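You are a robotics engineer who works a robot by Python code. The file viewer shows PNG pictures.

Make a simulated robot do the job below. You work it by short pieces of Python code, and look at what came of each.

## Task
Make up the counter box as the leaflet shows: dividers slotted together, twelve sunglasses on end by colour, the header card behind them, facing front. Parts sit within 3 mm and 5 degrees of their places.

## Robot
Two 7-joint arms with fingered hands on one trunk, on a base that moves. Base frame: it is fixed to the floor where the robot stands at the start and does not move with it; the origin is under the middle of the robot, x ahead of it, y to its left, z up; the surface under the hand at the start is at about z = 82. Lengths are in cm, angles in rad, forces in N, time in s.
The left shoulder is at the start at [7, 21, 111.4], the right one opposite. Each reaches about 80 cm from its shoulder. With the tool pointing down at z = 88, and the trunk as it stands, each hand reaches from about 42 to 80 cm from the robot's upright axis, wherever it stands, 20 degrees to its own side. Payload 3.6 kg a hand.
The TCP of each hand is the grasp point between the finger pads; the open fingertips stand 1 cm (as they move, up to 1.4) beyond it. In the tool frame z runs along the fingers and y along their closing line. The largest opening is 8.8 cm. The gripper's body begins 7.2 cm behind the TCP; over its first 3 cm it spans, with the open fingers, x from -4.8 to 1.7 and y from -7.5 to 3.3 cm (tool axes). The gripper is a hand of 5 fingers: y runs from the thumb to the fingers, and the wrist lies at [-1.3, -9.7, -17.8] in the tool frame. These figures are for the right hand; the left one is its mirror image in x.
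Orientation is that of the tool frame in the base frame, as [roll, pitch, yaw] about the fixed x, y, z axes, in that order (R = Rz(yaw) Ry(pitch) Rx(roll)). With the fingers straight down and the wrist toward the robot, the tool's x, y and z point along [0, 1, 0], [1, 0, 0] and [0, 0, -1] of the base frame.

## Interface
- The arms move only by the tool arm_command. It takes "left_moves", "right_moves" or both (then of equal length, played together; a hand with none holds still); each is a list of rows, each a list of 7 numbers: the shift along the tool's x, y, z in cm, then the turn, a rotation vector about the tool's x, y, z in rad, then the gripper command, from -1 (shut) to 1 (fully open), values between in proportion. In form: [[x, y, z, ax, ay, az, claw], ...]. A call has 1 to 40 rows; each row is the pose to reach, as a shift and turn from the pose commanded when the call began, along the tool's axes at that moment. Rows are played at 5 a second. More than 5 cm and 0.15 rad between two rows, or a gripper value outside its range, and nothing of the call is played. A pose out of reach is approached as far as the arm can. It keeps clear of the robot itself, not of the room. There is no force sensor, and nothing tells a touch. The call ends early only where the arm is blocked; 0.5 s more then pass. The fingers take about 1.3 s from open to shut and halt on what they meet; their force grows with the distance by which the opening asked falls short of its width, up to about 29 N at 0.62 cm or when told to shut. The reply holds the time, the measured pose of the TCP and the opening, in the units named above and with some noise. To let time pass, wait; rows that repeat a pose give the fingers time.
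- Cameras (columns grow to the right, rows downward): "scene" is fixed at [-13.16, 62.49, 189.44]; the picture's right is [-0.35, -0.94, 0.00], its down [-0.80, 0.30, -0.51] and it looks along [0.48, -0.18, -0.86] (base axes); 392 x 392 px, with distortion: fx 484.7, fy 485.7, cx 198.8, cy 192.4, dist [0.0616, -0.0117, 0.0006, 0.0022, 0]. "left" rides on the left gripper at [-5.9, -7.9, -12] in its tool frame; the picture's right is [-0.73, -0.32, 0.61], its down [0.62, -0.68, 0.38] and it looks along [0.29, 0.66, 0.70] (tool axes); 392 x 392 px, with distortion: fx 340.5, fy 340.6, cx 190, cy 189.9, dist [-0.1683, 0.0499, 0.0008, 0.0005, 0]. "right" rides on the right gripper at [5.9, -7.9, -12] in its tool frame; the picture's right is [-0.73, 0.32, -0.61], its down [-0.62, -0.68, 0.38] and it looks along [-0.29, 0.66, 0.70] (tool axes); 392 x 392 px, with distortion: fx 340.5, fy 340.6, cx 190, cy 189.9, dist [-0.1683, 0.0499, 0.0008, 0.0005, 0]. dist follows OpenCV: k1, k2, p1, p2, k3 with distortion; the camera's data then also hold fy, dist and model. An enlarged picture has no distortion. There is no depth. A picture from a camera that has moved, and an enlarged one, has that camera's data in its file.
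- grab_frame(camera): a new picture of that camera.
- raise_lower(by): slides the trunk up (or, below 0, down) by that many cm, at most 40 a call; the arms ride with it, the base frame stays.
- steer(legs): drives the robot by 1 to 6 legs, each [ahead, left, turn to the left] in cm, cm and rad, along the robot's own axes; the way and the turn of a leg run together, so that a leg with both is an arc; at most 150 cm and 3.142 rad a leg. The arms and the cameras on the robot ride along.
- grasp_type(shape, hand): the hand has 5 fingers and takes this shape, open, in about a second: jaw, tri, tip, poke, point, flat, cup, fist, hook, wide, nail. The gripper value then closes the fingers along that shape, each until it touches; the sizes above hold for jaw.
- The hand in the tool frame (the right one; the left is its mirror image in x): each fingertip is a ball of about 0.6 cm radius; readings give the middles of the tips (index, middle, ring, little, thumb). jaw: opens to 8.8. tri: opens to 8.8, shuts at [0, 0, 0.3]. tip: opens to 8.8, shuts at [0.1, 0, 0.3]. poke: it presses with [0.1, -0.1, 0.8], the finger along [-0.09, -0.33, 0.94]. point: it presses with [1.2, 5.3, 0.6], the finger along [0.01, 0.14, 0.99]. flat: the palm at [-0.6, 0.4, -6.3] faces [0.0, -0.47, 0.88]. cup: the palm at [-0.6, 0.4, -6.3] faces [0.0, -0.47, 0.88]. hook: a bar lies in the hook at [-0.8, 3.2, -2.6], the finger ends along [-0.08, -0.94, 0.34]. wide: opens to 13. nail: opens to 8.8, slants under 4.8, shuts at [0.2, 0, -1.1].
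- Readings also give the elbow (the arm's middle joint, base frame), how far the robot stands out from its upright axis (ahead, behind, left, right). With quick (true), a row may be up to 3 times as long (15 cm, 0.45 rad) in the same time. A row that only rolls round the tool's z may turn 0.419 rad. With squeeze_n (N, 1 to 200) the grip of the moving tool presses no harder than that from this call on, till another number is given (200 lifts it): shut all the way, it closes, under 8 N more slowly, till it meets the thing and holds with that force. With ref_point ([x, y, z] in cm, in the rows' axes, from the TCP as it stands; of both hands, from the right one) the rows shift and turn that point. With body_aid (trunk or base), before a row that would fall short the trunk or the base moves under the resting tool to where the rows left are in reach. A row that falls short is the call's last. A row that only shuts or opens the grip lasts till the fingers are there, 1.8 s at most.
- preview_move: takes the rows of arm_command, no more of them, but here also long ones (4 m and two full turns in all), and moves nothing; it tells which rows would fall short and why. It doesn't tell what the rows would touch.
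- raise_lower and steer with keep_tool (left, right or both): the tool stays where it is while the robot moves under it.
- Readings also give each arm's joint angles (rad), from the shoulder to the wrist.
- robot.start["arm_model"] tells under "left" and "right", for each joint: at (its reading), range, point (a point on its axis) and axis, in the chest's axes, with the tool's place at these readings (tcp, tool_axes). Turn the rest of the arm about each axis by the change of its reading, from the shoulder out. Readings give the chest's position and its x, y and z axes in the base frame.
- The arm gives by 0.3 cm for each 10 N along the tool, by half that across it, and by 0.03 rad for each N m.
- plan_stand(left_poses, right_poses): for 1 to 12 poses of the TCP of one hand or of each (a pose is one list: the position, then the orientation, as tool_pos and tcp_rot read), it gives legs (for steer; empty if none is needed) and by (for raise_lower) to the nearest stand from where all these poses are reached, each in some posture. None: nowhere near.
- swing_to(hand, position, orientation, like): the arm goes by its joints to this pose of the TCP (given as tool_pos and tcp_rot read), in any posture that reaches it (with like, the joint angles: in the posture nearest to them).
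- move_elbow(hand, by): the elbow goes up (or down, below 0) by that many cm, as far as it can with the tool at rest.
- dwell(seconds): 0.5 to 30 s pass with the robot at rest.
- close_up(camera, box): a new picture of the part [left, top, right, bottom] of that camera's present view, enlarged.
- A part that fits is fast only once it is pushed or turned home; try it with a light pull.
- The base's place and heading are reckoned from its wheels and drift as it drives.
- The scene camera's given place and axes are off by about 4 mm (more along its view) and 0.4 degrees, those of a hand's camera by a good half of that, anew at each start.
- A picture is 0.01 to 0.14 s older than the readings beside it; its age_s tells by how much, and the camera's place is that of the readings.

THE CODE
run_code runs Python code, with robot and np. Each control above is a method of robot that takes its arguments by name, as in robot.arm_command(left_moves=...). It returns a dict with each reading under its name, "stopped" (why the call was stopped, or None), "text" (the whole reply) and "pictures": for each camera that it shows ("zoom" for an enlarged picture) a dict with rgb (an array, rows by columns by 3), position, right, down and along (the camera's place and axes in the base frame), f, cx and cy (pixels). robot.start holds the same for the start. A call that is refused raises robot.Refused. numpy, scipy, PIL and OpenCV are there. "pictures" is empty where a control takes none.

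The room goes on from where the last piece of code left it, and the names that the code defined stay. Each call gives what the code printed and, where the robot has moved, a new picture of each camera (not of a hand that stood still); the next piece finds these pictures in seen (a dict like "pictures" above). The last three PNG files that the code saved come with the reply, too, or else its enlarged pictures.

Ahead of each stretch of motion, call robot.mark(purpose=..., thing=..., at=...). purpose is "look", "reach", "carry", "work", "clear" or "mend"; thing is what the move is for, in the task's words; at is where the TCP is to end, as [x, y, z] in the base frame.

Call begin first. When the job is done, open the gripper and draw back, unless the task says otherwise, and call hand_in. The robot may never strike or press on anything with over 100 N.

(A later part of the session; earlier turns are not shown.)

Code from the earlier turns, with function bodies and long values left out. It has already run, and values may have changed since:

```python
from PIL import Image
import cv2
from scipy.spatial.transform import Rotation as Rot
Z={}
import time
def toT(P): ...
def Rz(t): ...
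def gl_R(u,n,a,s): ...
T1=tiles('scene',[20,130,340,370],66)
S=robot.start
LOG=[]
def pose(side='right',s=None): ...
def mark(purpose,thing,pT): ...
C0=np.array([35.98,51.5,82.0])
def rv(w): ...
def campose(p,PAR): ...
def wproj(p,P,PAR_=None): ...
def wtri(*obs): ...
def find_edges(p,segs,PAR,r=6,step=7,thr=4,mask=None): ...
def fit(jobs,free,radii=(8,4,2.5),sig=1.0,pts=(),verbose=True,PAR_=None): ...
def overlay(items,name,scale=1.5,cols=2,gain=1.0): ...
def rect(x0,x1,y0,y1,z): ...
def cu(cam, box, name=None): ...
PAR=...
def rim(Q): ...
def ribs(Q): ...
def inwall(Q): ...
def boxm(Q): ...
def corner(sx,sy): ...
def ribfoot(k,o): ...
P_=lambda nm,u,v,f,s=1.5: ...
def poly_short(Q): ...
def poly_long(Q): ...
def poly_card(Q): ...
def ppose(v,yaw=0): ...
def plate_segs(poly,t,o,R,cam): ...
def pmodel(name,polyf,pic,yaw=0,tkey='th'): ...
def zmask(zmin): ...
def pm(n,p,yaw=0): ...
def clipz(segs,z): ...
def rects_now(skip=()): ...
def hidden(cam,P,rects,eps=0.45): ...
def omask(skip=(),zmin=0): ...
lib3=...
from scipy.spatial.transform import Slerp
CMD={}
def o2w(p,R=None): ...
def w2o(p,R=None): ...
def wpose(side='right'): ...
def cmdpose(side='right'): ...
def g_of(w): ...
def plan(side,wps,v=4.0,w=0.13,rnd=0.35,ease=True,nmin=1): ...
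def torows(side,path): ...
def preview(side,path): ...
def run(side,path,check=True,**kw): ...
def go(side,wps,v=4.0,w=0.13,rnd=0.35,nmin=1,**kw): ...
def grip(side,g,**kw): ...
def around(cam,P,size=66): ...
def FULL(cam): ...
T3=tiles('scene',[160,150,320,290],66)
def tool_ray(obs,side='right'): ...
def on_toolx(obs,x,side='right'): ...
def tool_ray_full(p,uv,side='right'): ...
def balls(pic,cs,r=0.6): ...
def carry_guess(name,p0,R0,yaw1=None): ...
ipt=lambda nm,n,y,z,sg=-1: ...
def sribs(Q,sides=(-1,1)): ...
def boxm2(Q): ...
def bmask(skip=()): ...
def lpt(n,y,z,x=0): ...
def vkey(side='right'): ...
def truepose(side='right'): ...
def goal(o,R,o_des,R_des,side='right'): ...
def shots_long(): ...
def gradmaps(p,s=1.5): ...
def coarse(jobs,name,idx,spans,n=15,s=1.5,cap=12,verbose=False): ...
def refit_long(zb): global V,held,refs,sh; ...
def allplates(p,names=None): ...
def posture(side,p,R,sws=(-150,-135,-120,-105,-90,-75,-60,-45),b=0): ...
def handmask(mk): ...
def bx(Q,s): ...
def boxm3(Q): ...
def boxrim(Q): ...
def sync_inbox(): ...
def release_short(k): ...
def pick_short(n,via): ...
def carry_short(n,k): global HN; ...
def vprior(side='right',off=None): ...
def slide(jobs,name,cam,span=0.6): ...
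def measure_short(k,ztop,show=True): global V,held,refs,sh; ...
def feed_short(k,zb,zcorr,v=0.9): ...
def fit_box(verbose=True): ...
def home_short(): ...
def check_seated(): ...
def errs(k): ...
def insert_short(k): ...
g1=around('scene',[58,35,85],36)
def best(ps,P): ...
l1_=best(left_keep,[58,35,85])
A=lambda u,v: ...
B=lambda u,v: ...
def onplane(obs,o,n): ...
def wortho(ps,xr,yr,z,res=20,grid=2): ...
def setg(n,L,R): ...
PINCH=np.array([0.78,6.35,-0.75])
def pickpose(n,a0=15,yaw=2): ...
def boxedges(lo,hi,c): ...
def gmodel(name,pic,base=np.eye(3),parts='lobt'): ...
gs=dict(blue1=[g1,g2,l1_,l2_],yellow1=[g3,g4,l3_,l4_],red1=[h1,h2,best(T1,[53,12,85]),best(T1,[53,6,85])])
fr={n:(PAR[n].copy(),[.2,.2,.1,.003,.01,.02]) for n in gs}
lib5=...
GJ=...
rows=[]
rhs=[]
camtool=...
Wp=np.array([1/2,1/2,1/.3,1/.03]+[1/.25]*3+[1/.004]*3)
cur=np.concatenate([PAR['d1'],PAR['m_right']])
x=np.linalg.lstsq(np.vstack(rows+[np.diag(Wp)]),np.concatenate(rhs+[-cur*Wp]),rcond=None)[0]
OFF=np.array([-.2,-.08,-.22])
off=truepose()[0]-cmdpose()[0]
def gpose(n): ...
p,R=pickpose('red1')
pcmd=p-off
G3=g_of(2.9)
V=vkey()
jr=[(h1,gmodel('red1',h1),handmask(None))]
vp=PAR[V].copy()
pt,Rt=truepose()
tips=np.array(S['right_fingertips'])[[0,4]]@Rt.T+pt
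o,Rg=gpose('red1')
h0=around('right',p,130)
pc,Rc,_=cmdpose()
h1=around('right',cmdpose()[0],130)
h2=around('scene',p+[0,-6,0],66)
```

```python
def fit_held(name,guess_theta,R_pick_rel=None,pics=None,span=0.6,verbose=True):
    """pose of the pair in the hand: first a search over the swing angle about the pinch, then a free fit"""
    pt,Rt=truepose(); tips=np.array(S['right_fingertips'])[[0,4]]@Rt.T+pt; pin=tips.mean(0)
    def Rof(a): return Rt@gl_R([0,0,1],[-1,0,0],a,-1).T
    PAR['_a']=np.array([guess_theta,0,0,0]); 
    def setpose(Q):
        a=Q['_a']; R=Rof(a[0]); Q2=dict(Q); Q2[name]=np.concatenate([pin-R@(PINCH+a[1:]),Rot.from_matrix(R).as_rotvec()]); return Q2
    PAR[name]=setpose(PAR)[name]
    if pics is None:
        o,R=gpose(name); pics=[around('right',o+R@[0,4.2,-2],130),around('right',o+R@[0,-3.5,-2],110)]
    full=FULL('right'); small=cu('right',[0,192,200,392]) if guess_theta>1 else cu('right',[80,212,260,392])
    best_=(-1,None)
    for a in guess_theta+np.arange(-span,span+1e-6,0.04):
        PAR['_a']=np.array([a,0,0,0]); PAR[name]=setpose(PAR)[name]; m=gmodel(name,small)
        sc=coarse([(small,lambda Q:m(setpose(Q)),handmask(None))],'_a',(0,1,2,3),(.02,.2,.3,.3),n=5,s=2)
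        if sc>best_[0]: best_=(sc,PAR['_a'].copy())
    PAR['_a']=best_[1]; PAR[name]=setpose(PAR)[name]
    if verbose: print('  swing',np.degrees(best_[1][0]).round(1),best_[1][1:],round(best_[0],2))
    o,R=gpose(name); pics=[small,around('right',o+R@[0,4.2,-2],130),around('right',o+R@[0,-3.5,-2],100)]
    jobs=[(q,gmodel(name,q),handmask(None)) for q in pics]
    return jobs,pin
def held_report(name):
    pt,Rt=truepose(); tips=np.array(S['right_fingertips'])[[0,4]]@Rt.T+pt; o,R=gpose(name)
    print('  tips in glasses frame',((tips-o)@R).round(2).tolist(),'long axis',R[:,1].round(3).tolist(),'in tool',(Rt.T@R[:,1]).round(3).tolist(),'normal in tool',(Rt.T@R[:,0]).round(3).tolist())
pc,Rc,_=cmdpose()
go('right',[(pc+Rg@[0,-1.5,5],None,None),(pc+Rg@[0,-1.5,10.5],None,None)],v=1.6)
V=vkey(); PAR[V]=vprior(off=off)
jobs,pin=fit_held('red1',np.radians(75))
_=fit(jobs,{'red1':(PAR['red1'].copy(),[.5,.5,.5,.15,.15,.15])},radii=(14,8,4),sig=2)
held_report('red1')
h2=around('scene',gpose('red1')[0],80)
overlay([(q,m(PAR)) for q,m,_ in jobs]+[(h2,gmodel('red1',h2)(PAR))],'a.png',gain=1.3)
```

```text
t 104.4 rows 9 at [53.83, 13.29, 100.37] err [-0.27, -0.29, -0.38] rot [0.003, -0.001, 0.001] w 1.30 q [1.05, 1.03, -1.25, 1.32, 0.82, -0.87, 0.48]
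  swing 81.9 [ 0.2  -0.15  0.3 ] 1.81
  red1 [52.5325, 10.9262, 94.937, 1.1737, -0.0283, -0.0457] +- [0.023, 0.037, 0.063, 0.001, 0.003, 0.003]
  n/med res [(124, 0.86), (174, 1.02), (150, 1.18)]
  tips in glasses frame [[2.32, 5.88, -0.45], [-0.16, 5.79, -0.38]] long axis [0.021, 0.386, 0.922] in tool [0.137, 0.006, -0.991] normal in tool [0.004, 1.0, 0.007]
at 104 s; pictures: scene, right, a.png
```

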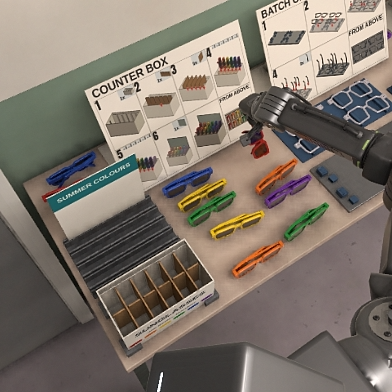

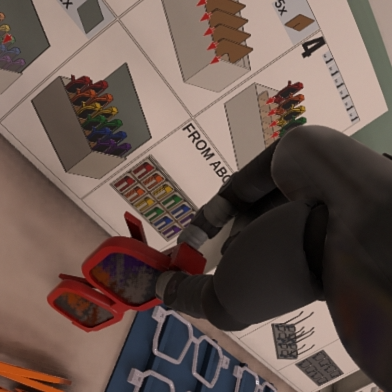

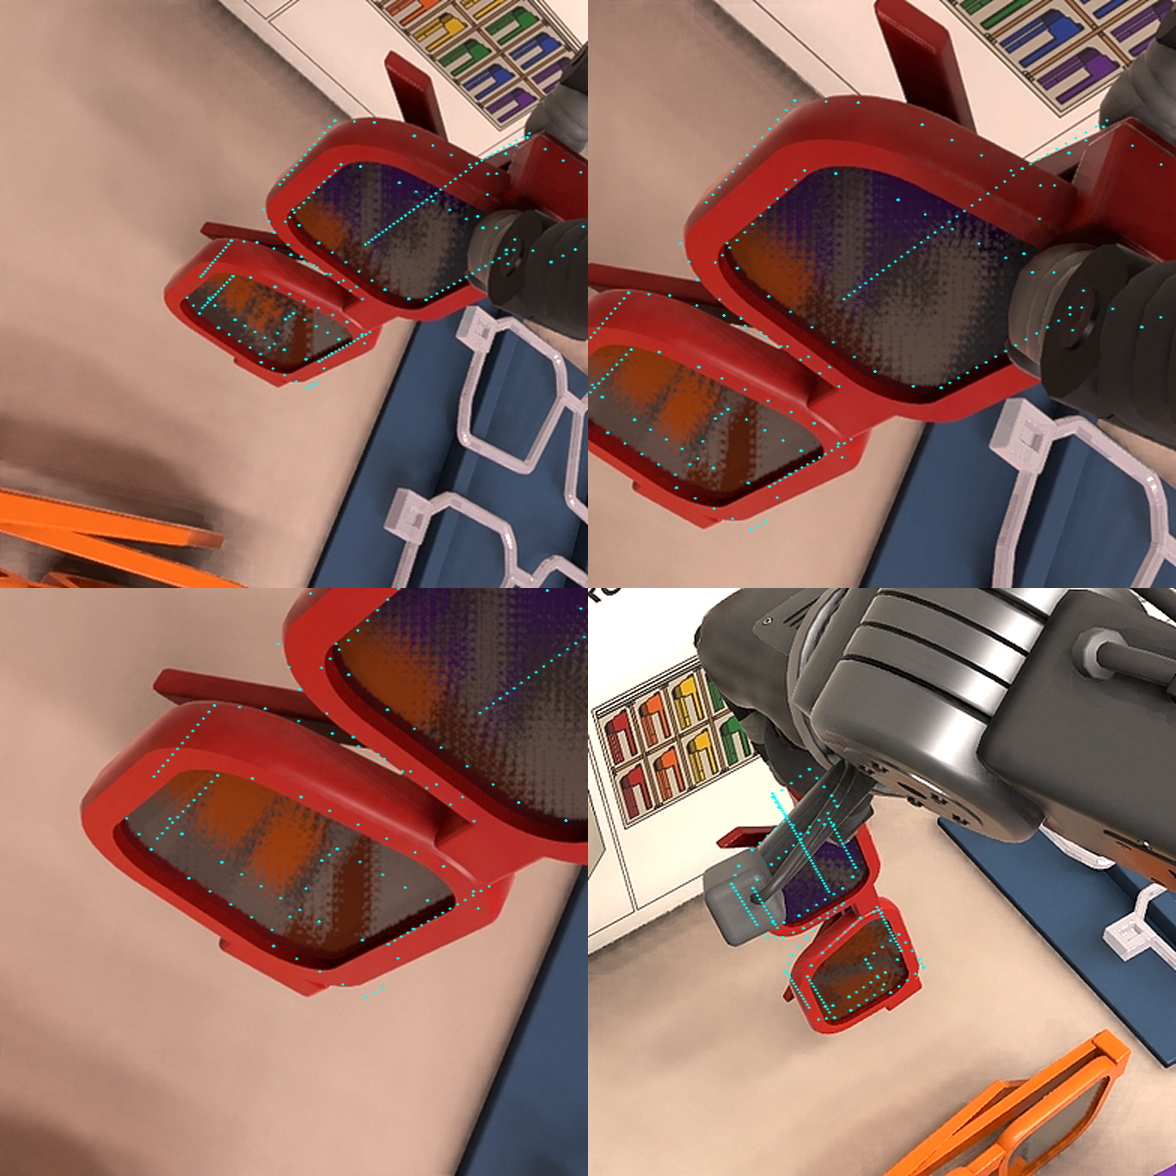

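```python
lib6=r'''
from scipy.optimize import minimize
def gmesh(Q):
    lens=Q['glens'].reshape(-1,2); lo=Q['gout'].reshape(-1,2)
    outer=np.vstack([lo,[(0.55,-0.8),(0.85,-0.15),(1.5,0.12),(5.35,0.12),(6.0,-0.1),(6.4,-0.8)]])
    V=[];solids=[];rings=[]
    def add(P): i=len(V); V.extend(P); return np.arange(i,len(V))
    def bar(a,b): solids.append(add([(x,s[0],z) for s in (a,b) for x in s[1:3] for z in s[3:5]]))
    T=[(6.75,1.1,1.47,-0.11,-1.35),(4.06,1.62,2.04,-0.2,-1.25),(-2.7,2.03,2.39,-0.48,-1.2)]
    U=[(-6.3,0.85,1.2,-0.11,-1.35),(-4.06,1.2,1.55,-0.2,-1.25),(2.7,1.5,1.86,-0.48,-1.2)]
    for W in (T,U):
        bar(W[0],W[1]); bar(W[1],W[2]); e=W[2]; sg=np.sign(e[0]); ty,ty2,tz,tz2=Q['gtip']
        solids.append(add([(x,y,z) for x in e[1:3] for y,z in [(e[0],e[3]),(e[0],e[4]),(sg*ty,tz),(sg*ty2,tz2)]]))
    h,w,d,t=Q['gblk']
    for sg in (1,-1):
        solids.append(add([(x,sg*y,z) for x in (0,d) for y in (h-w,h) for z in (0,-t)]))
        solids.append(add([(x,sg*y,z) for x in (0,0.58) for y,z in outer]))
        rings.append((add([(0,sg*y,z) for y,z in lens]),add([(Q['gth'][2],sg*y,z) for y,z in lens]),add([(0.58,sg*y,z) for y,z in lens])))
    solids.append(add([(x,y,z) for x in (0,0.58) for y in (-0.7,0.7) for z in (-0.3,-1.0)]))
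    return np.array(V,float),solids,rings
HUE=dict(red=(0,14,0.55),ora=(21,9,0.76),yel=(45,12,0.68),gre=(128,35,0.4),blu=(224,20,0.45),pur=(275,25,0.4))
def colmask(p,col):
    k='_cm'+col
    if k not in p:
        hsv=cv2.cvtColor(cv2.GaussianBlur(p['rgb'],(0,0),0.8).astype(np.float32)/255,cv2.COLOR_RGB2HSV); h0,dh,s0=HUE[col]
        d=np.abs((hsv[...,0]-h0+180)%360-180); sg=lambda x:1/(1+np.exp(-np.clip(x,-30,30)))
        p[k]=(sg((dh-d)/2)*sg((hsv[...,1]-s0)/0.03)*sg((hsv[...,2]-0.09)/0.015)).astype(np.float32)
    return p[k]
def darkhand(p):
    """pixels that the hand covers: inside its outline and grey"""
    if '_hm' not in p:
        u,v=np.meshgrid(np.arange(392.),np.arange(392.)); x=(u-p['cx'])/p['f']; y=(v-p['cy'])/p.get('fy',p['f']); r2=x*x+y*y; s=1-0.1683*r2+0.0499*r2*r2
        M=np.zeros((392,392),np.uint8); cv2.fillPoly(M,[np.array([[392,115],[300,118],[262,138],[200,170],[172,235],[182,243],[200,243],[205,258],[208,272],[160,268],[150,290],[158,322],[225,340],[305,325],[345,392],[392,392]],np.int32)],1)
        p['_hm']=cv2.remap(M,(190+340.5*x*s).astype(np.float32),(190+340.5*y*s).astype(np.float32),cv2.INTER_NEAREST)>0
    return p['_hm']
def render(p,mesh,o,R,n=392,Q=None):
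    V,solids,rings=mesh; uv=np.round(((wproj(p,V@R.T+o,Q)+0.5)*n/392-0.5)*16).astype(np.int32); im=np.zeros((n,n),np.uint8)
    for s in solids: cv2.fillConvexPoly(im,cv2.convexHull(uv[s]),255,cv2.LINE_8,4)
    front=(R.T@(campose(p,Q or PAR)[0]-o))[0]<0
    if front:
        for a,b,c in rings:
            area,P=cv2.intersectConvexConvex(cv2.convexHull(uv[a]).astype(np.float32),cv2.convexHull(uv[b]).astype(np.float32))
            if P is not None and area>0: cv2.fillConvexPoly(im,np.round(P).astype(np.int32),0,cv2.LINE_8,4)
    return im
def cem(f,x0,sd,iters=25,n=120,seed=0):
    rng=np.random.default_rng(seed); m=np.zeros(len(x0)); C=np.eye(len(x0)); sd=np.array(sd,float); best=(f(x0),x0)
    for it in range(iters):
        X=rng.multivariate_normal(m,C,n); c=np.array([f(x0+x*sd) for x in X]); i=np.argsort(c)[:n//6]
        if c[i[0]]<best[0]: best=(c[i[0]],x0+X[i[0]]*sd)
        D=X[i]-m; C=0.45*C+0.55*(D.T@D/len(i)); m=X[i].mean(0)
    c=f(x0+m*sd)
    return (x0+m*sd,c) if c<best[0] else (best[1],best[0])
def sil_fit(name,pics,o0,R0,sd,pivot,pin=None,pinsd=0.4,iters=25,ignore=None,weights=None,n=392):
    """fit the pair's pose to the colour masks; turns are about pivot (glasses frame)"""
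    mesh=gmesh(PAR); col=name[:3]; data=[]
    for j,p in enumerate(pics):
        cm=colmask(p,col); w=np.ones((392,392),np.float32)
        if p['cam']=='right': w[darkhand(p)]=0
        else:
            g=p['rgb'].astype(np.float32); w[(g.max(2)-g.min(2))<0.13*g.max(2)+3]=0   # the grey robot
        if ignore is not None: w*=ignore(p)
        gain=cv2.resize(((2*cm-1)*w).astype(np.float32),(n,n),interpolation=cv2.INTER_AREA)
        area=max(render(p,mesh,o0,R0,n).sum()/255,300)
        data.append((p,gain/area*(1 if weights is None else weights[j])))
    def pose_(x):
        R=R0@rv(x[3:]); return o0+R0@(pivot+x[:3])-R@pivot,R
    def cost(x):
        o,R=pose_(x); c=-sum(cv2.mean(g,render(p,mesh,o,R,n))[0]*cv2.countNonZero(render_last[0]) if False else float((g*(render(p,mesh,o,R,n)>0)).sum()) for p,g in data)
        if pin is not None: c+=0.01*(((R.T@(pin-o)-PINCH)/pinsd)**2).sum()
        return c
    x,c=cem(cost,np.zeros(6),sd,iters); o,R=pose_(x); PAR[name]=np.concatenate([o,Rot.from_matrix(R).as_rotvec()])
    return [round(float((g*(render(p,mesh,o,R,n)>0)).sum()),2) for p,g in data]
def sil_show(items,fname,scale=1.5,cols=2,gain=1.2,extra=None):
    ims=[]; mesh=gmesh(PAR)
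    for p,names in items:
        n=int(392*scale); im=cv2.resize(np.clip(p['rgb']*gain,0,255).astype(np.uint8),(n,n),interpolation=cv2.INTER_CUBIC)
        for nm in names:
            cs,_=cv2.findContours(render(p,mesh,*gpose(nm),n),cv2.RETR_LIST,cv2.CHAIN_APPROX_NONE)
            for c in cs:
                for q in c[::4,0]: im[q[1]:q[1]+2,q[0]:q[0]+2]=(0,255,255)
        if extra is not None:
            for a,b in extra(p):
                t=np.linspace(0,1,max(2,int(np.linalg.norm(b-a)/0.3)))[:,None]
                for u,v in (wproj(p,a+t*(b-a))+0.5)*scale-0.5:
                    if 0<=u<n-2 and 0<=v<n-2: im[int(v):int(v)+2,int(u):int(u)+2]=(255,0,255)
        ims.append(im)
    Z['_lay',fname]=([fname+str(i) for i in range(len(items))],scale,cols)
    for i,(p,_) in enumerate(items): Z[fname+str(i)]=p
    while len(ims)%cols: ims.append(np.zeros_like(ims[0]))
    Image.fromarray(np.vstack([np.hstack(ims[i:i+cols]) for i in range(0,len(ims),cols)])).save(fname)
'''
open('lib6.py','w').write(lib6); exec(lib6)
PAR['gtip']=np.array([5.9,5.25,-3.55,-4.05])
def pinch_now():
    pt,Rt=truepose(); return (np.array(S['right_fingertips'])[[0,4]]@Rt.T+pt).mean(0),Rt
pin,Rt=pinch_now(); R0=Rt@gl_R([0,0,1],[-1,0,0],np.radians(88),-1).T
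hs_=cu('right',[30,192,220,382])
t0=time.time(); print(sil_fit('red1',[hs_,h2],pin-R0@PINCH,R0,[.25,.25,.25,.12,.1,.08],PINCH,pin),time.time()-t0)
held_report('red1')
sil_show([(hs_,['red1']),(h2,['red1']),(g1,['blue1']),(l1_,['blue1'])],'a.png')
```

```text
[0.61, 0.39] 5.584172010421753
  tips in glasses frame [[1.71, 6.83, -0.87], [-0.76, 6.6, -0.77]] long axis [0.077, 0.332, 0.94] in tool [0.083, 0.065, -0.994] normal in tool [-0.012, 0.998, 0.064]
at 104 s; pictures: a.png
```

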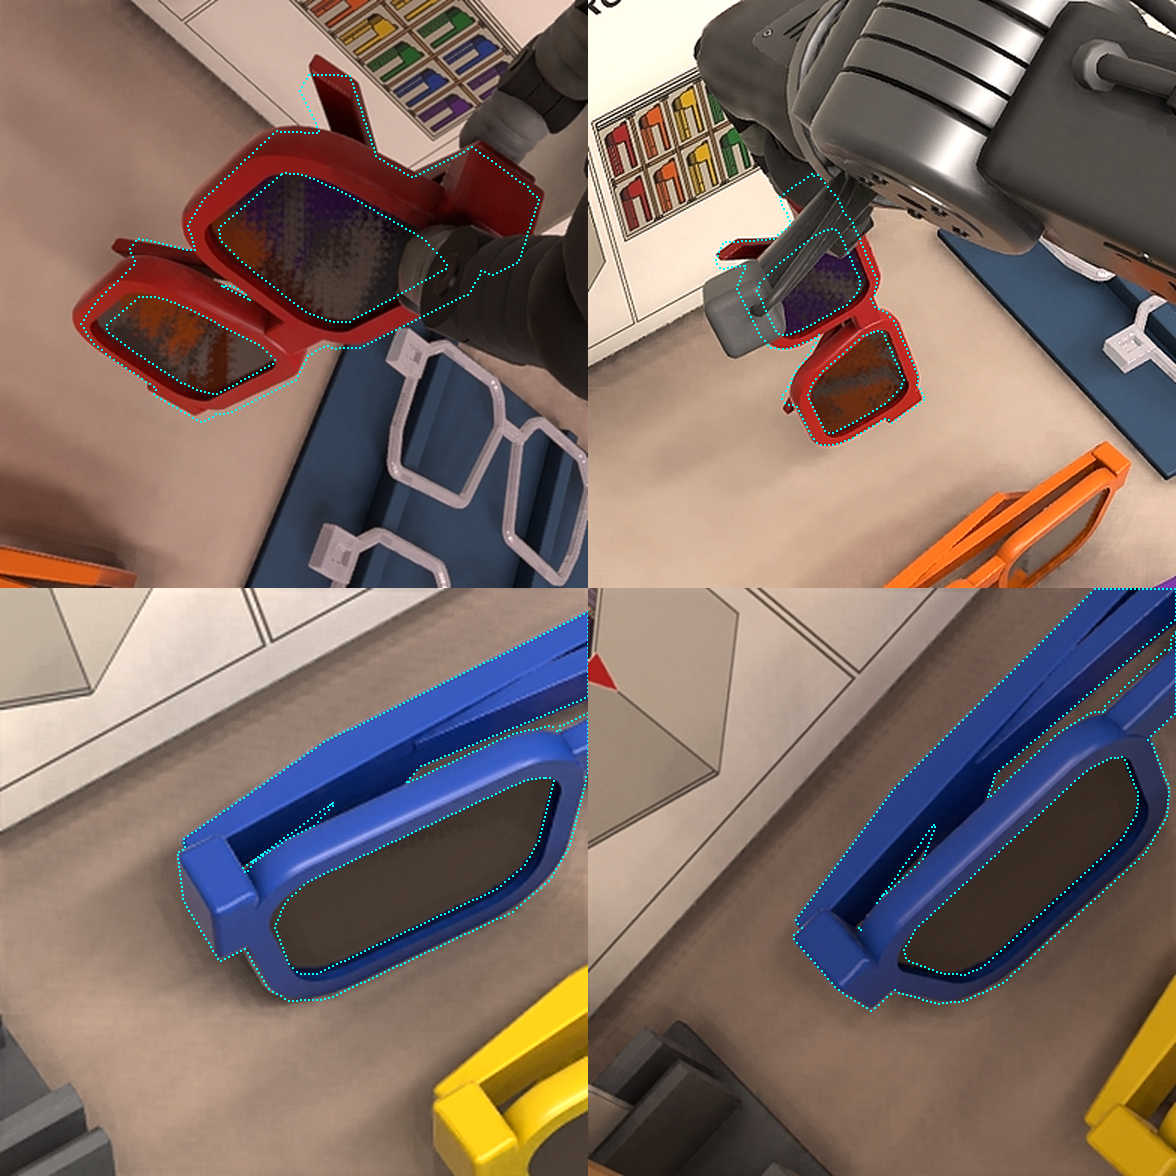

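```python
o,R=gpose('red1')
print(sil_fit('red1',[hs_],o,R,[.2,.2,.2,.06,.06,.06],PINCH,None,iters=30)); held_report('red1')
o,R=gpose('red1'); e1=around('right',o+R@[0,4.8,-1.8],130); e2=around('right',o+R@[0,-3.5,-2],90)
jobs=[(q,gmodel('red1',q,parts='lob'),handmask(None)) for q in [e1,e2]]
_=fit(jobs,{'red1':(PAR['red1'].copy(),[.5,.5,.5,.15,.15,.15])},radii=(10,6,4),sig=2); held_report('red1')
pt,Rt=truepose(); tips=np.array(S['right_fingertips'])[[0,4]]@Rt.T+pt
sil_show([(e1,['red1']),(e2,['red1']),(h2,['red1']),(around('right',pin,70),['red1'])],'a.png',extra=lambda q:balls(q,tips))
```

```text
[0.69]
  tips in glasses frame [[1.93, 6.33, -0.71], [-0.54, 6.13, -0.66]] long axis [0.068, 0.321, 0.945] in tool [0.07, 0.056, -0.996] normal in tool [0.012, 0.998, 0.057]
  red1 [52.5693, 11.0018, 94.615, 1.242, 0.0104, -0.0836] +- [0.021, 0.029, 0.051, 0.001, 0.003, 0.002]
  n/med res [(179, 0.91), (211, 0.76)]
  tips in glasses frame [[1.98, 6.22, -0.65], [-0.5, 6.01, -0.6]] long axis [0.069, 0.32, 0.945] in tool [0.07, 0.058, -0.996] normal in tool [0.01, 0.998, 0.059]
at 104 s; pictures: a.png
```

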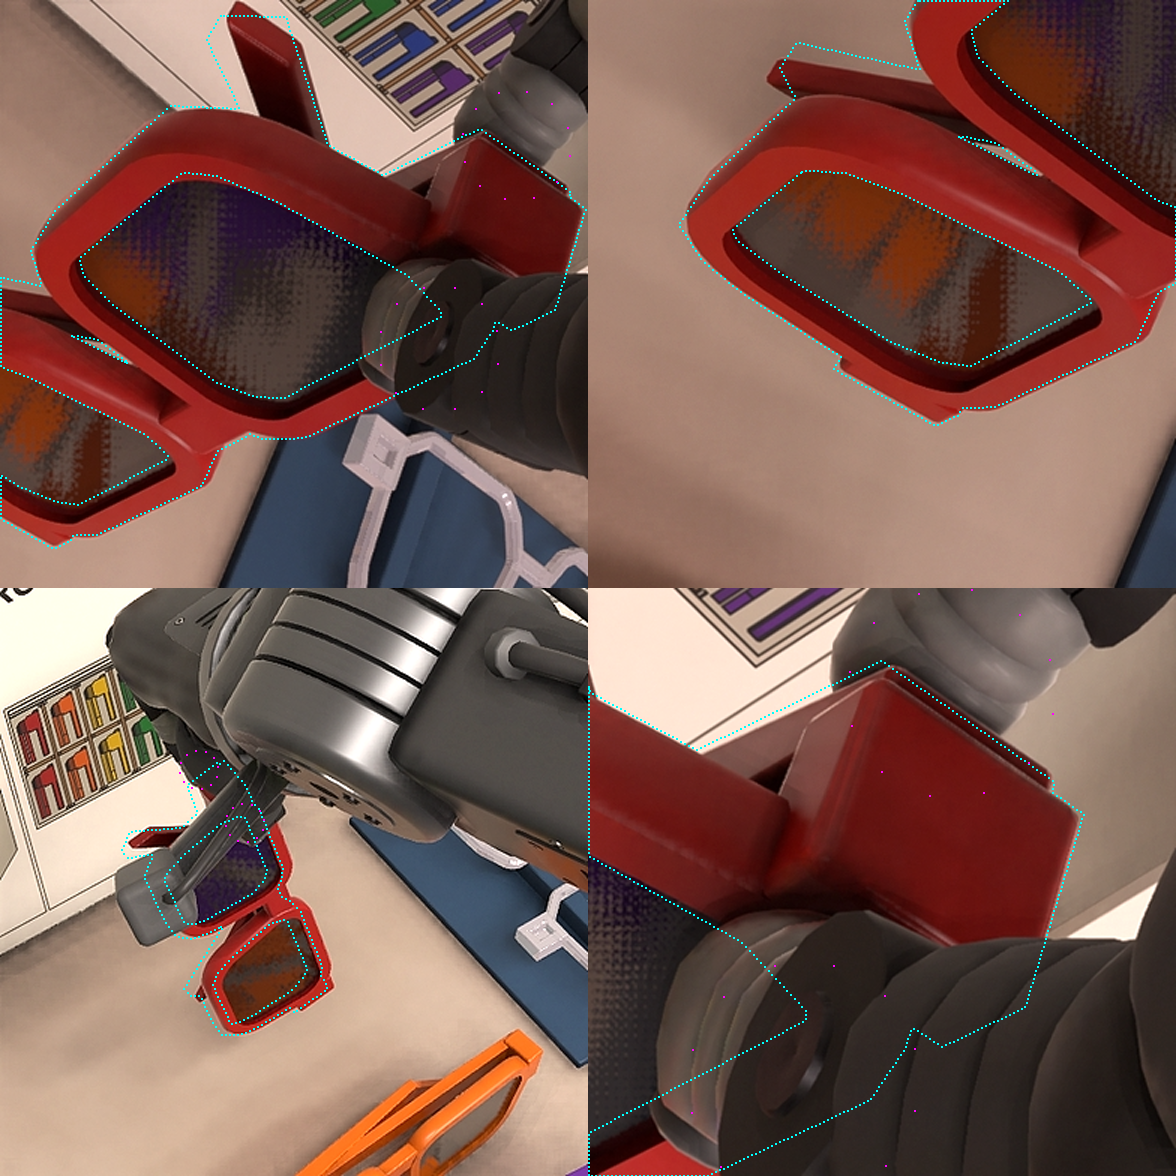

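```python
PAR['gtip']=np.array([5.85,5.5,-3.7,-4.08])
R_CELL=np.array([[0,0,1],[1,0,0],[0,1,0]],float)
COL=dict(red=0,ora=1,yel=2,gre=3,blu=4,pur=5)
def cellpose(name,row,zb=82.2,dx=0):
    j=COL[name[:3]]; yc=C0[1]+(2.5-j)*PAR['rib'][1]; xc=(38.3 if row=='back' else 32.92)+dx
    return bx(PAR,[xc+1.97,yc-1.2,zb+6.97]),Rz(PAR['bp'][2])@R_CELL
def carry_glasses(name,row,zb=93.0,via=None):
    global INH
    o,R=gpose(name); pt,Rt=truepose(); INH=(Rt.T@(o-pt),Rt.T@R)
    od,Rd=cellpose(name,row,zb); Rg_=Rd@INH[1].T; pg=od-Rg_@INH[0]-OFF; pc,Rc,_=cmdpose()
    mark('carry',name_word(name)+' sunglasses',pg-[0,0,zb-82.2])
    zt=pg[2]+(1.0 if row=='back' else 1.5); sl=Slerp([0,1],Rot.from_matrix([Rc,Rg_]))
    d=np.linalg.norm((pg-pc)[:2]); f=min(0.35,max(0.0,(38.0-pc[1]-4)/max(d,1)))
    wp=[([*(pc+f*(pg-pc))[:2],zt+(0 if row=='back' else 3.5)],sl(max(f,0.15)).as_matrix(),None)] if via is None else via
    go('right',wp+[([*(pg+0.08*(pc-pg))[:2],zt],Rg_,None),(pg,None,None)],v=[3.5]*len(wp)+[4,1.5],w=0.145,squeeze_n=5)
def name_word(n): return dict(red='red',ora='orange',yel='yellow',gre='green',blu='blue',pur='purple')[n[:3]]
carry_glasses('red1','back')
print(S['right_fingertips'])
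V=vkey(); PAR[V]=vprior(); pt,Rt=truepose(); o=pt+Rt@INH[0]; R=Rt@INH[1]; PAR['red1']=np.concatenate([o,Rot.from_matrix(R).as_rotvec()])
k1=cu('right',[20,192,220,392]); k2=around('scene',o-[2,0,2],60)
sil_show([(k1,['red1']),(k2,['red1'])],'a.png',extra=lambda q:boxrim(PAR))
```

```text
t 108.3 rows 17 at [39.7, 60.06, 106.45] err [-0.15, -0.11, -0.16] rot [0.002, -0.003, -0.002] w 1.04 q [1.16, 0.51, -1.29, 1.66, 1.61, -1.07, -0.53]
[[-0.07, 1.1, 0.24], [-0.66, -0.28, -4.67], [-2.12, -0.34, -5.48], [-3.08, -0.56, -5.85], [-0.05, -1.18, 0.25]]
at 108 s; pictures: scene, right, a.png
```

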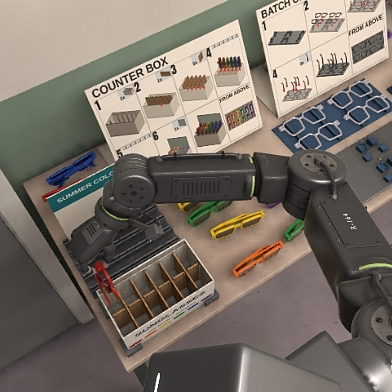

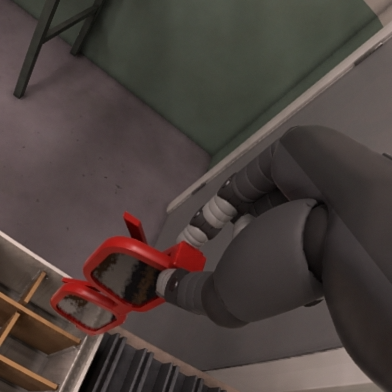

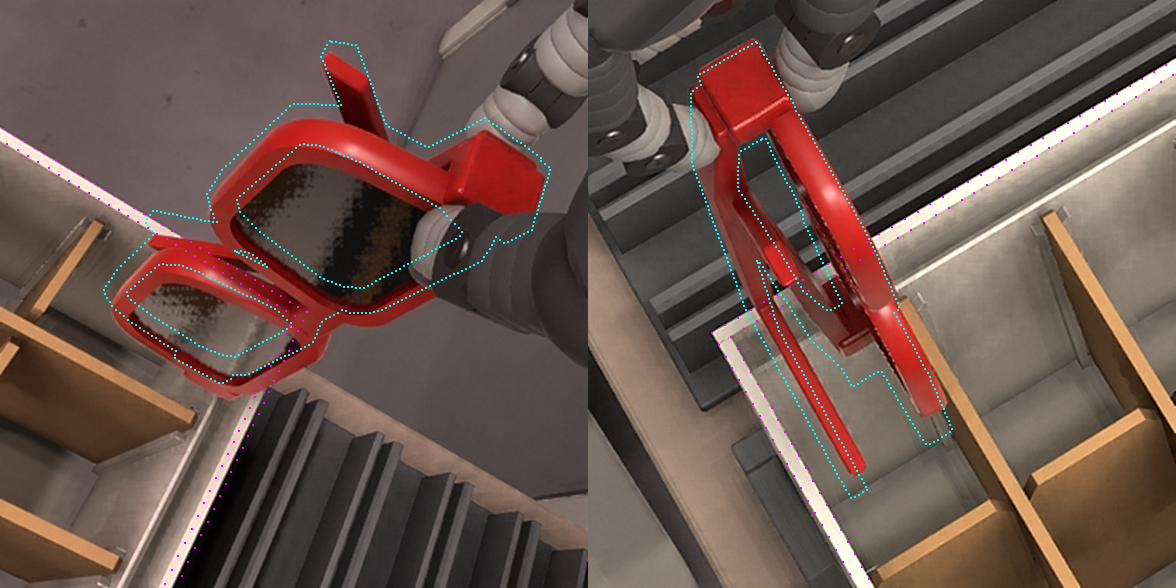

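```python
CAPS=[((0,1.2,.3),(.3,2.2,-1),.85),((.3,2.2,-1),(.8,3.0,-2.8),.95),((.8,3,-2.8),(.8,2.4,-6.5),1.0),((0,-1.2,.3),(0,-3,-2.3),1.0),((0,-3,-2.3),(0,-3.5,-7),1.8),
      ((-.9,1.2,-2.6),(-3.3,1.2,-3.3),1.2),((-2,1.5,-3),(-2,2,-6.5),2.2),((-1.4,1,-7),(-1.3,-5,-12),3.6),((-1.3,-5.5,-12.2),(-1.3,-9.7,-17.8),6.0),((5.9,-7.9,-12),(6.3,-8.9,-13),2.3),((1,-7,-14),(5.9,-7.9,-12),1.2)]
def robotmask(p,side='right'):
    pt,Rt=truepose(side); M=np.zeros((392,392),np.uint8); o,C=campose(p,PAR); sx=np.array([1 if side=='right' else -1,1,1])
    caps=[(pt+Rt@(sx*a),pt+Rt@(sx*b),r) for a,b,r in CAPS]+[(pt+Rt@(sx*[-1.3,-9.7,-17.8]),o2w(toT(S[side+'_elbow'])),6.5)]
    for a,b,r in caps:
        uv=wproj(p,[a,b]); rp=r*p['f']/(((a+b)/2-o)@C[:,2]); cv2.line(M,tuple(int(x) for x in uv[0]),tuple(int(x) for x in uv[1]),1,int(2*rp))
    return M>0
exec(lib6.replace("g=p['rgb'].astype(np.float32); w[(g.max(2)-g.min(2))<0.13*g.max(2)+3]=0   # the grey robot","w[(p['_rm'] if '_rm' in p else np.zeros((392,392),bool))&(cm<0.5)]=0"))
lib6=lib6.replace("g=p['rgb'].astype(np.float32); w[(g.max(2)-g.min(2))<0.13*g.max(2)+3]=0   # the grey robot","w[(p['_rm'] if '_rm' in p else np.zeros((392,392),bool))&(cm<0.5)]=0"); open('lib6.py','w').write(lib6)
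PLACED=[]
def glmask(mk,names):
    cache={}
    def f(p,P,uv,i):
        if id(p) not in cache:
            M=np.zeros((392,392),np.uint8); mesh=gmesh(PAR); V_,solids,_=mesh
            for n in names:
                o,R=gpose(n); q=np.round(wproj(p,V_@R.T+o)).astype(np.int32)
                if np.abs(q).max()>5000: continue
                for s in solids: cv2.fillConvexPoly(M,cv2.convexHull(q[s]),1)
            cache[id(p)]=cv2.dilate(M,np.ones((31,31),np.uint8))>0
        u=np.clip(uv.astype(int),0,391); return mk(p,P,uv,i)&~cache[id(p)][u[:,1],u[:,0]]
    return f
def divtops(Q):
    s=[]; pt=Q['rib'][1]
    for k in range(-2,3):
        for e in (-.15,.15): s.append(([30.7,C0[1]+k*pt+e,91.55],[40.5,C0[1]+k*pt+e,91.55]))
    for k in range(6):
        for e in (-.15,.15): s.append(([35.61+e,C0[1]+(k-3)*pt+0.6,91.5],[35.61+e,C0[1]+(k-2)*pt-0.6,91.5]))
    return bx(Q,np.array(s))
def boxtop(Q): return np.concatenate([bx(Q,np.concatenate([rim(Q),inwall(Q)])),divtops(Q)])
def calib_view(names):
    V=vkey(); PAR[V]=vprior(); vp=PAR[V].copy()
    qs=[cu('right',b) for b in ([0,200,110,310],[0,290,102,392],[90,290,192,392])]
    jb=[(q,boxtop,glmask(handmask(bmask()),names)) for q in qs]; jb=[j for j in jb if len(find_edges(j[0],j[1](PAR),PAR,r=12,mask=j[2]))>10]
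    if jb:
        coarse(jb,V,(0,1,2),(.35,.35,.2),n=21,s=2); fit(jb,{V:(vp,[.12,.12,.1,.003,.003,.003])},radii=(7,4),sig=3,verbose=False)
    print('  view',(PAR[V]-vp).round(3).tolist(),len(jb)); return qs
def others_ignore(name):
    same=[n for n in PLACED if n[:3]==name[:3]]
    def f(p):
        w=np.ones((392,392),np.float32)
        for n in same: w[cv2.dilate(render(p,gmesh(PAR),*gpose(n)),np.ones((15,15),np.uint8))>0]=0
        return w
    return f
def measure_glasses(name,row,show=True):
    global INH
    V=vkey(); PAR[V]=vprior(); pt,Rt=truepose(); o=pt+Rt@INH[0]; R=Rt@INH[1]; PAR[name]=np.concatenate([o,Rot.from_matrix(R).as_rotvec()])
    fit_box(False); qs=calib_view([name]+PLACED)
    pt,Rt=truepose(); o=pt+Rt@INH[0]; R=Rt@INH[1]
    k1=cu('right',[20,192,220,392]); k2=around('scene',o-[2,0,1],56); k2['_rm']=robotmask(k2)
    ig=others_ignore(name)
    s1=sil_fit(name,[k1],o,R,[.15,.2,.15,.07,.05,.05],PINCH,None,iters=22,ignore=ig); o,R=gpose(name)
    s2=sil_fit(name,[k1,k2],o,R,[.1,.15,.1,.02,.03,.02],PINCH,None,iters=22,ignore=ig); o,R=gpose(name)
    INH=(Rt.T@(o-pt),Rt.T@R); od,Rd=cellpose(name,row); c=np.array([1.2,-5.5,-1.97])
    print('  scores',s1,s2,'lower end error',(o+R@c-(od+Rd@c)).round(2),'turn',Rot.from_matrix(R@Rd.T).as_rotvec().round(3).tolist()); held_report(name)
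    if show: sil_show([(k1,[name]),(k2,[name])],'a.png',extra=lambda q:boxtop(PAR))
measure_glasses('red1','back')
```

```text
view [0.095, 0.044, -0.086, 0.001, -0.0, -0.003] 3
  scores [0.7] [0.68, 0.67] lower end error [ 0.66 -0.22 10.61] turn [-0.011, -0.036, -0.011]
  tips in glasses frame [[1.99, 6.35, -0.64], [-0.28, 6.18, -0.69]] long axis [-0.036, 0.011, 0.999] in tool [0.104, 0.07, -0.992] normal in tool [0.003, 0.998, 0.07]
at 108 s; pictures: a.png
```

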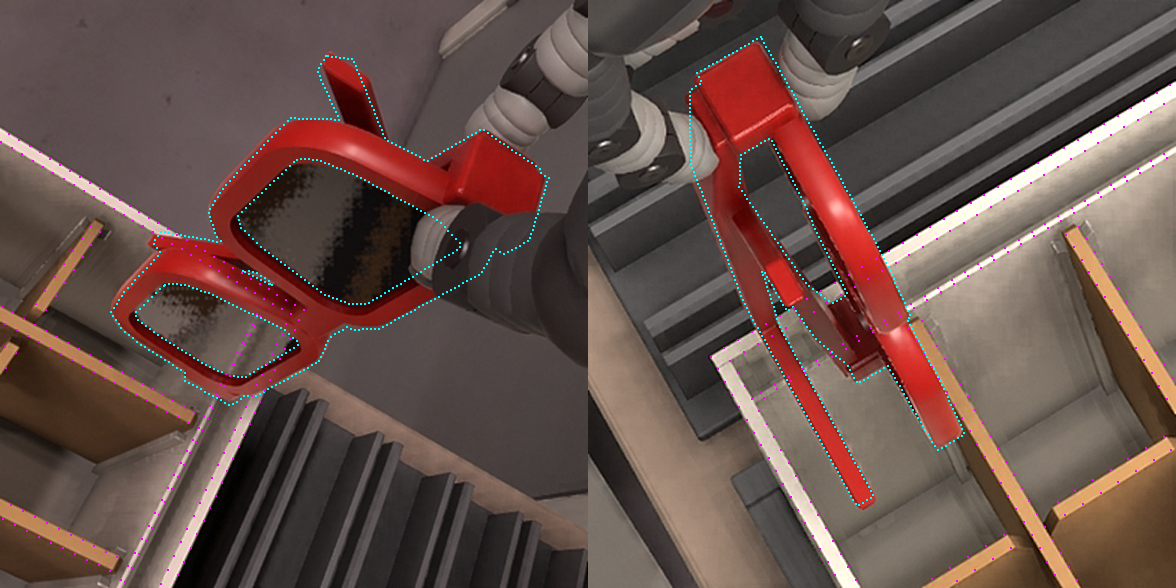

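```python
def lower_glasses(name,row,zb=82.25,dx=0.12):
    o,R=gpose(name); od,Rd=cellpose(name,row,92.3,dx); pg,Rg_=goal(o,R,od,Rd)
    go('right',[(pg,Rg_,None),(pg-[0,0,3.5],None,None),(pg-[0,0,92.3-zb-0.8],None,None),(pg-[0,0,92.3-zb],None,None)],v=[0.6,1.3,2.0,0.7],w=0.04,rnd=0.25)
def check_in(name,row,show=True,fname='a.png'):
    V=vkey(); PAR[V]=vprior(); od,Rd=cellpose(name,row,82.2,0.1); PAR[name]=np.concatenate([od,Rot.from_matrix(Rd).as_rotvec()])
    k1=cu('right',[20,192,220,392]); k2=around('scene',od+[-2,0,4],50); k2['_rm']=robotmask(k2)
    if show: sil_show([(k1,[name]),(k2,[name])],fname,extra=lambda q:boxtop(PAR))
lower_glasses('red1','back')
check_in('red1','back')
```

```text
t 110.4 rows 9 at [39.69, 60.22, 95.74] err [-0.05, -0.06, -0.27] rot [0.003, -0.001, -0.001] w 1.04 q [0.99, 0.44, -1.35, 1.45, 1.62, -0.96, -0.76]
at 110 s; pictures: scene, right, a.png
```

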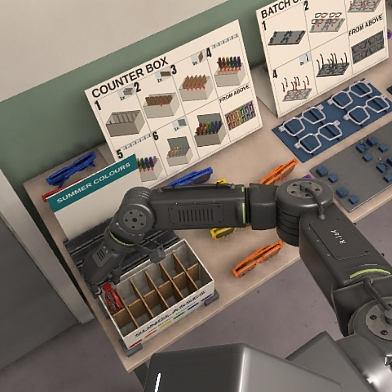

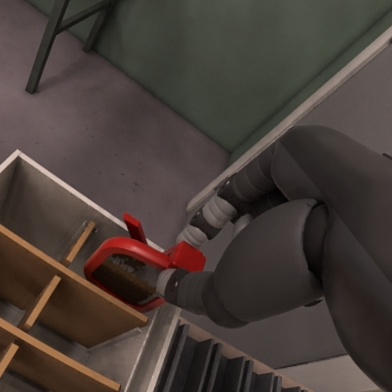

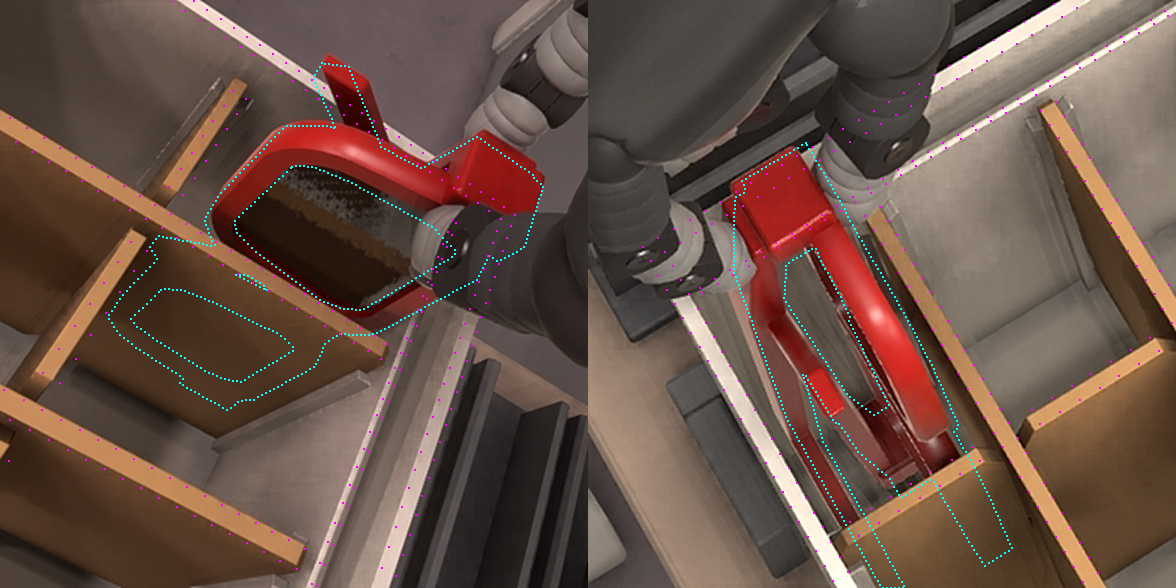

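```python
def release_glasses(name):
    pc,Rc,_=cmdpose(); mark('clear',name_word(name)+' sunglasses',pc+[0,0,4]); grip('right',g_of(2.15)); PLACED.append(name); return pc
A0={}
def to_hover(name,pc,a0=15,h=7.0,off=np.array([-.28,-.03,-.28])):
    A0[name]=a0; p,R=pickpose(name,a0); pcmd=p-off; mark('reach',name_word(name)+' sunglasses',pcmd)
    _,Rc,g=cmdpose(); ph=pcmd-R[:,2]*h; sl=Slerp([0,1],Rot.from_matrix([Rc,R]))
    f=np.clip((pc[1]-38.5)/(pc[1]-ph[1]),0.3,0.9); mid=pc+f*(ph-pc); mid[2]=99.5
    path=plan('right',[(pc+[0,0,3.8],None,None),(mid,sl(min(0.9,f+0.1)).as_matrix(),None),(ph,R,None)],v=[2.5,4,3.5],w=0.145)
    path=[(a,b,g if i<3 else G3) for i,(a,b,_) in enumerate(path)]
    run('right',path)
def table_fit(name,sets):
    o,R=gpose(name); qs=[best(T,o+R@[0,y,-1]) for T in sets for y in (4,-4)]
    jb=[(q,gmodel(name,q),None) for q in qs]; fit(jb,{name:(PAR[name].copy(),[.2,.2,.02,.002,.003,.02])},radii=(4,3),sig=2,verbose=False); print('  table pose',PAR[name].round(3).tolist())
def hover_measure(name,show=True):
    V=vkey(); PAR[V]=vprior(off=np.array([-.28,-.03,-.28])); vp=PAR[V].copy(); o,R=gpose(name)
    qs=[around('right',o+R@[0.5,4.5,-2],110),around('right',o+R@[0.5,-4,-2],90)]
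    jr=[(q,gmodel(name,q),handmask(None)) for q in qs]
    coarse(jr,V,(0,1,2),(.45,.45,.1),n=21,s=2.5); fit(jr,{V:(vp,[.15,.15,.08,.003,.003,.003])},radii=(7,4),sig=3,verbose=False)
    off=truepose()[0]-cmdpose()[0]; print('  off',off)
    if show: sil_show([(q,[name]) for q in qs],'b.png')
    return off
pc=release_glasses('red1')
for n,T in [('orange2',T1),('purple2',T1),('green2',T1),('orange1',T3),('yellow2',T3),('green1',T3)]:
    PAR[n][2]=85.86; table_fit(n,[T])
to_hover('orange2',pc)
off=hover_measure('orange2')
k2=around('scene',[38.3,60.4,92],50); sil_show([(k2,['red1'])],'a.png',cols=1,extra=lambda q:boxtop(PAR))
```

```text
t 112.0 rows 1 at [39.71, 60.22, 95.76] err [-0.04, -0.05, -0.25] rot [0.003, -0.001, -0.001] w 1.89 q [0.99, 0.44, -1.35, 1.45, 1.61, -0.96, -0.76]
  table pose [45.975, 9.833, 85.86, 0.0, -0.003, 0.127]
  table pose [41.012, 10.234, 85.859, 0.0, -0.001, -0.002]
  table pose [31.778, 11.909, 85.86, -0.0, -0.001, 0.102]
  table pose [30.401, 27.638, 85.859, -0.0, -0.004, 0.001]
  table pose [40.335, 26.448, 85.859, 0.0, -0.002, -0.164]
  table pose [47.414, 28.899, 85.859, 0.0, -0.001, 0.027]
t 116.4 rows 16 at [45.56, 17.87, 92.0] err [-0.36, -0.16, -0.46] rot [0.002, -0.001, -0.003] w 2.62 q [0.74, 1.15, -1.22, 1.61, 0.58, -0.68, 0.62]
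clock: 116.4
left_tool_pos: [2.81, 107.03, 139.04]
left_tcp_rot: [-3.139, 0.003, 1.795]
left_width: 8.78
left_shape: jaw
left_fingertips: [[-0.5, 4.89, 0.13], [0.88, 4.97, 0.3], [2.36, 5.02, -0.03], [3.61, 4.79, -1.57], [-0.01, -5.01, 0.17]]
left_joint angles: [0.892, 2.0, -0.293, 1.908, 1.962, -1.417, 0.19]
left_elbow: [-32.4, 103.22, 141.97]
right_tool_pos: [39.68, 27.79, 92.15]
right_tcp_rot: [3.138, 0.26, 1.953]
right_width: 2.62
right_shape: tip
right_fingertips: [[0.03, 2.11, 0.39], [-0.76, -0.33, -4.05], [-2.1, -0.58, -4.59], [-2.98, -0.69, -5.24], [-0.02, -2.21, 0.29]]
right_joint angl
Traceback (most recent call last):
  File "code79", line 26, in <module>
    to_hover('orange2',pc)
    ~~~~~~~~^^^^^^^^^^^^^^
  File "code79", line 11, in to_hover
    run('right',path)
    ~~~^^^^^^^^^^^^^^
RuntimeError: stopped
at 116 s; pictures: scene, right
```

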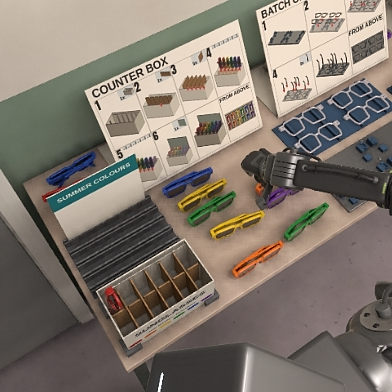

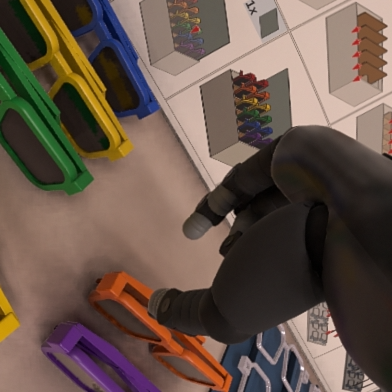

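```python
lib3=lib3.replace("np.linalg.norm(e)>0.6","np.linalg.norm(e-OFF)>0.7"); src=lib3[lib3.index('def run('):lib3.index('def go(')]; exec(src); open('lib3.py','w').write(lib3)
p,R=pickpose('orange2',15); CMD['right']=(*w2o(p-np.array([-.28,-.03,-.28])-R[:,2]*7,R),G3)
off=hover_measure('orange2')
k2=around('scene',[38.3,60.4,92],50); sil_show([(k2,['red1'])],'a.png',cols=1,extra=lambda q:boxtop(PAR))
```

```text
off [-0.53 -0.17 -0.38]
at 116 s; pictures: b.png, a.png
```

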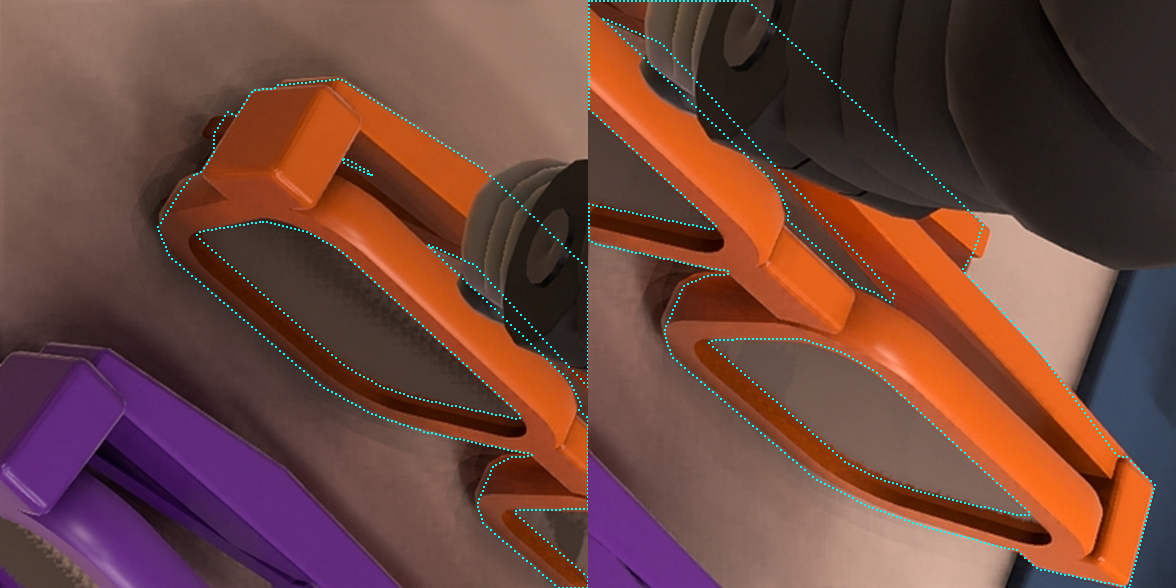

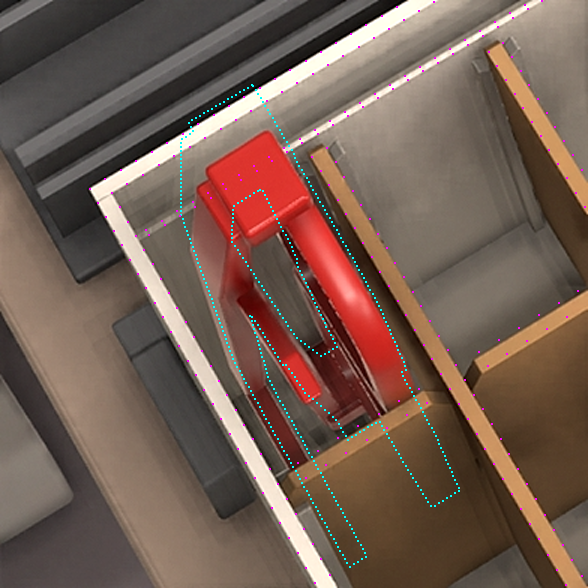

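```python
def wallmask(p,name,row):
    """pixels where the cell's own walls or nearer walls hide the pair"""
    j=COL[name[:3]]; yc=C0[1]+(2.5-j)*PAR['rib'][1]; xc=38.3 if row=='back' else 32.92; cam=campose(p,PAR)[0]; M=np.zeros((392,392),np.uint8)
    walls=[]
    for x,z in [(30.09,92.24),(30.38,92.24),(35.46,91.5),(35.76,91.5),(40.84,91.5),(41.58,92.24),(41.87,92.24)]:
        if (x-xc)*(cam[0]-xc)>0 and abs(x-xc)<abs(cam[0]-xc): walls.append([(x,40.57,z),(x,62.43,z),(x,62.43,82),(x,40.57,82)])
    for y,z in [(40.57,92.24),(40.86,92.24),(62.14,92.24),(62.43,92.24)]+[(C0[1]+k*PAR['rib'][1]+e,91.55) for k in range(-2,3) for e in (-.15,.15)]:
        if (y-yc)*(cam[1]-yc)>0 and abs(y-yc)<abs(cam[1]-yc): walls.append([(30.1,y,z),(41.8,y,z),(41.8,y,82),(30.1,y,82)])
    for w in walls: cv2.fillConvexPoly(M,np.round(wproj(p,bx(PAR,np.array(w)))).astype(np.int32),1)
    return cv2.dilate(M,np.ones((5,5),np.uint8))>0
def fit_placed(name,row,pics,front_of=()):
    mesh=gmesh(PAR); od,Rd=cellpose(name,row); data=[]
    for p in pics:
        cm=colmask(p,name[:3]); w=(~wallmask(p,name,row)).astype(np.float32)
        if p['cam']=='right': w[darkhand(p)]=0
        if '_rm' in p: w[p['_rm']&(cm<0.5)]=0
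        for n in front_of: w[cv2.dilate(render(p,mesh,*gpose(n)),np.ones((5,5),np.uint8))>0]=0
        data.append((p,(2*cm-1)*w/max(render(p,mesh,od,Rd).sum()/255,300)))
    piv=np.array([0.6,-6.97,-1.4]); Vv=mesh[0]
    def pose_(x):
        R=rv(x[2:])@Rd; o=od+Rd@piv+[x[0],x[1],0]-R@piv; o=o+[0,0,82.2-(Vv@R.T+o)[:,2].min()]; return o,R
    def cost(x):
        o,R=pose_(x); return -sum(float((g*(render(p,mesh,o,R)>0)).sum()) for p,g in data)
    x,c=cem(cost,np.array([0.1,0,0,-0.05,0]),[.15,.15,.02,.025,.05],22); o,R=pose_(x); PAR[name]=np.concatenate([o,Rot.from_matrix(R).as_rotvec()])
    cen=np.array([1.2,0,-1.97]); print(name,row,'base',x[:2].round(2),'centre',(o+R@cen-od-Rd@cen).round(2),'turn deg',np.degrees(x[2:]).round(1),'total',np.degrees(np.linalg.norm(x[2:])).round(1),'score',round(-c,2))
fit_placed('red1','back',[k2]); sil_show([(k2,['red1'])],'a.png',cols=1,extra=lambda q:boxtop(PAR))
```

```text
red1 back base [0.4  0.04] centre [-0.21  0.05 -0.07] turn deg [-0.2 -5.   0.6] total 5.0 score 0.35
at 116 s; pictures: a.png
```

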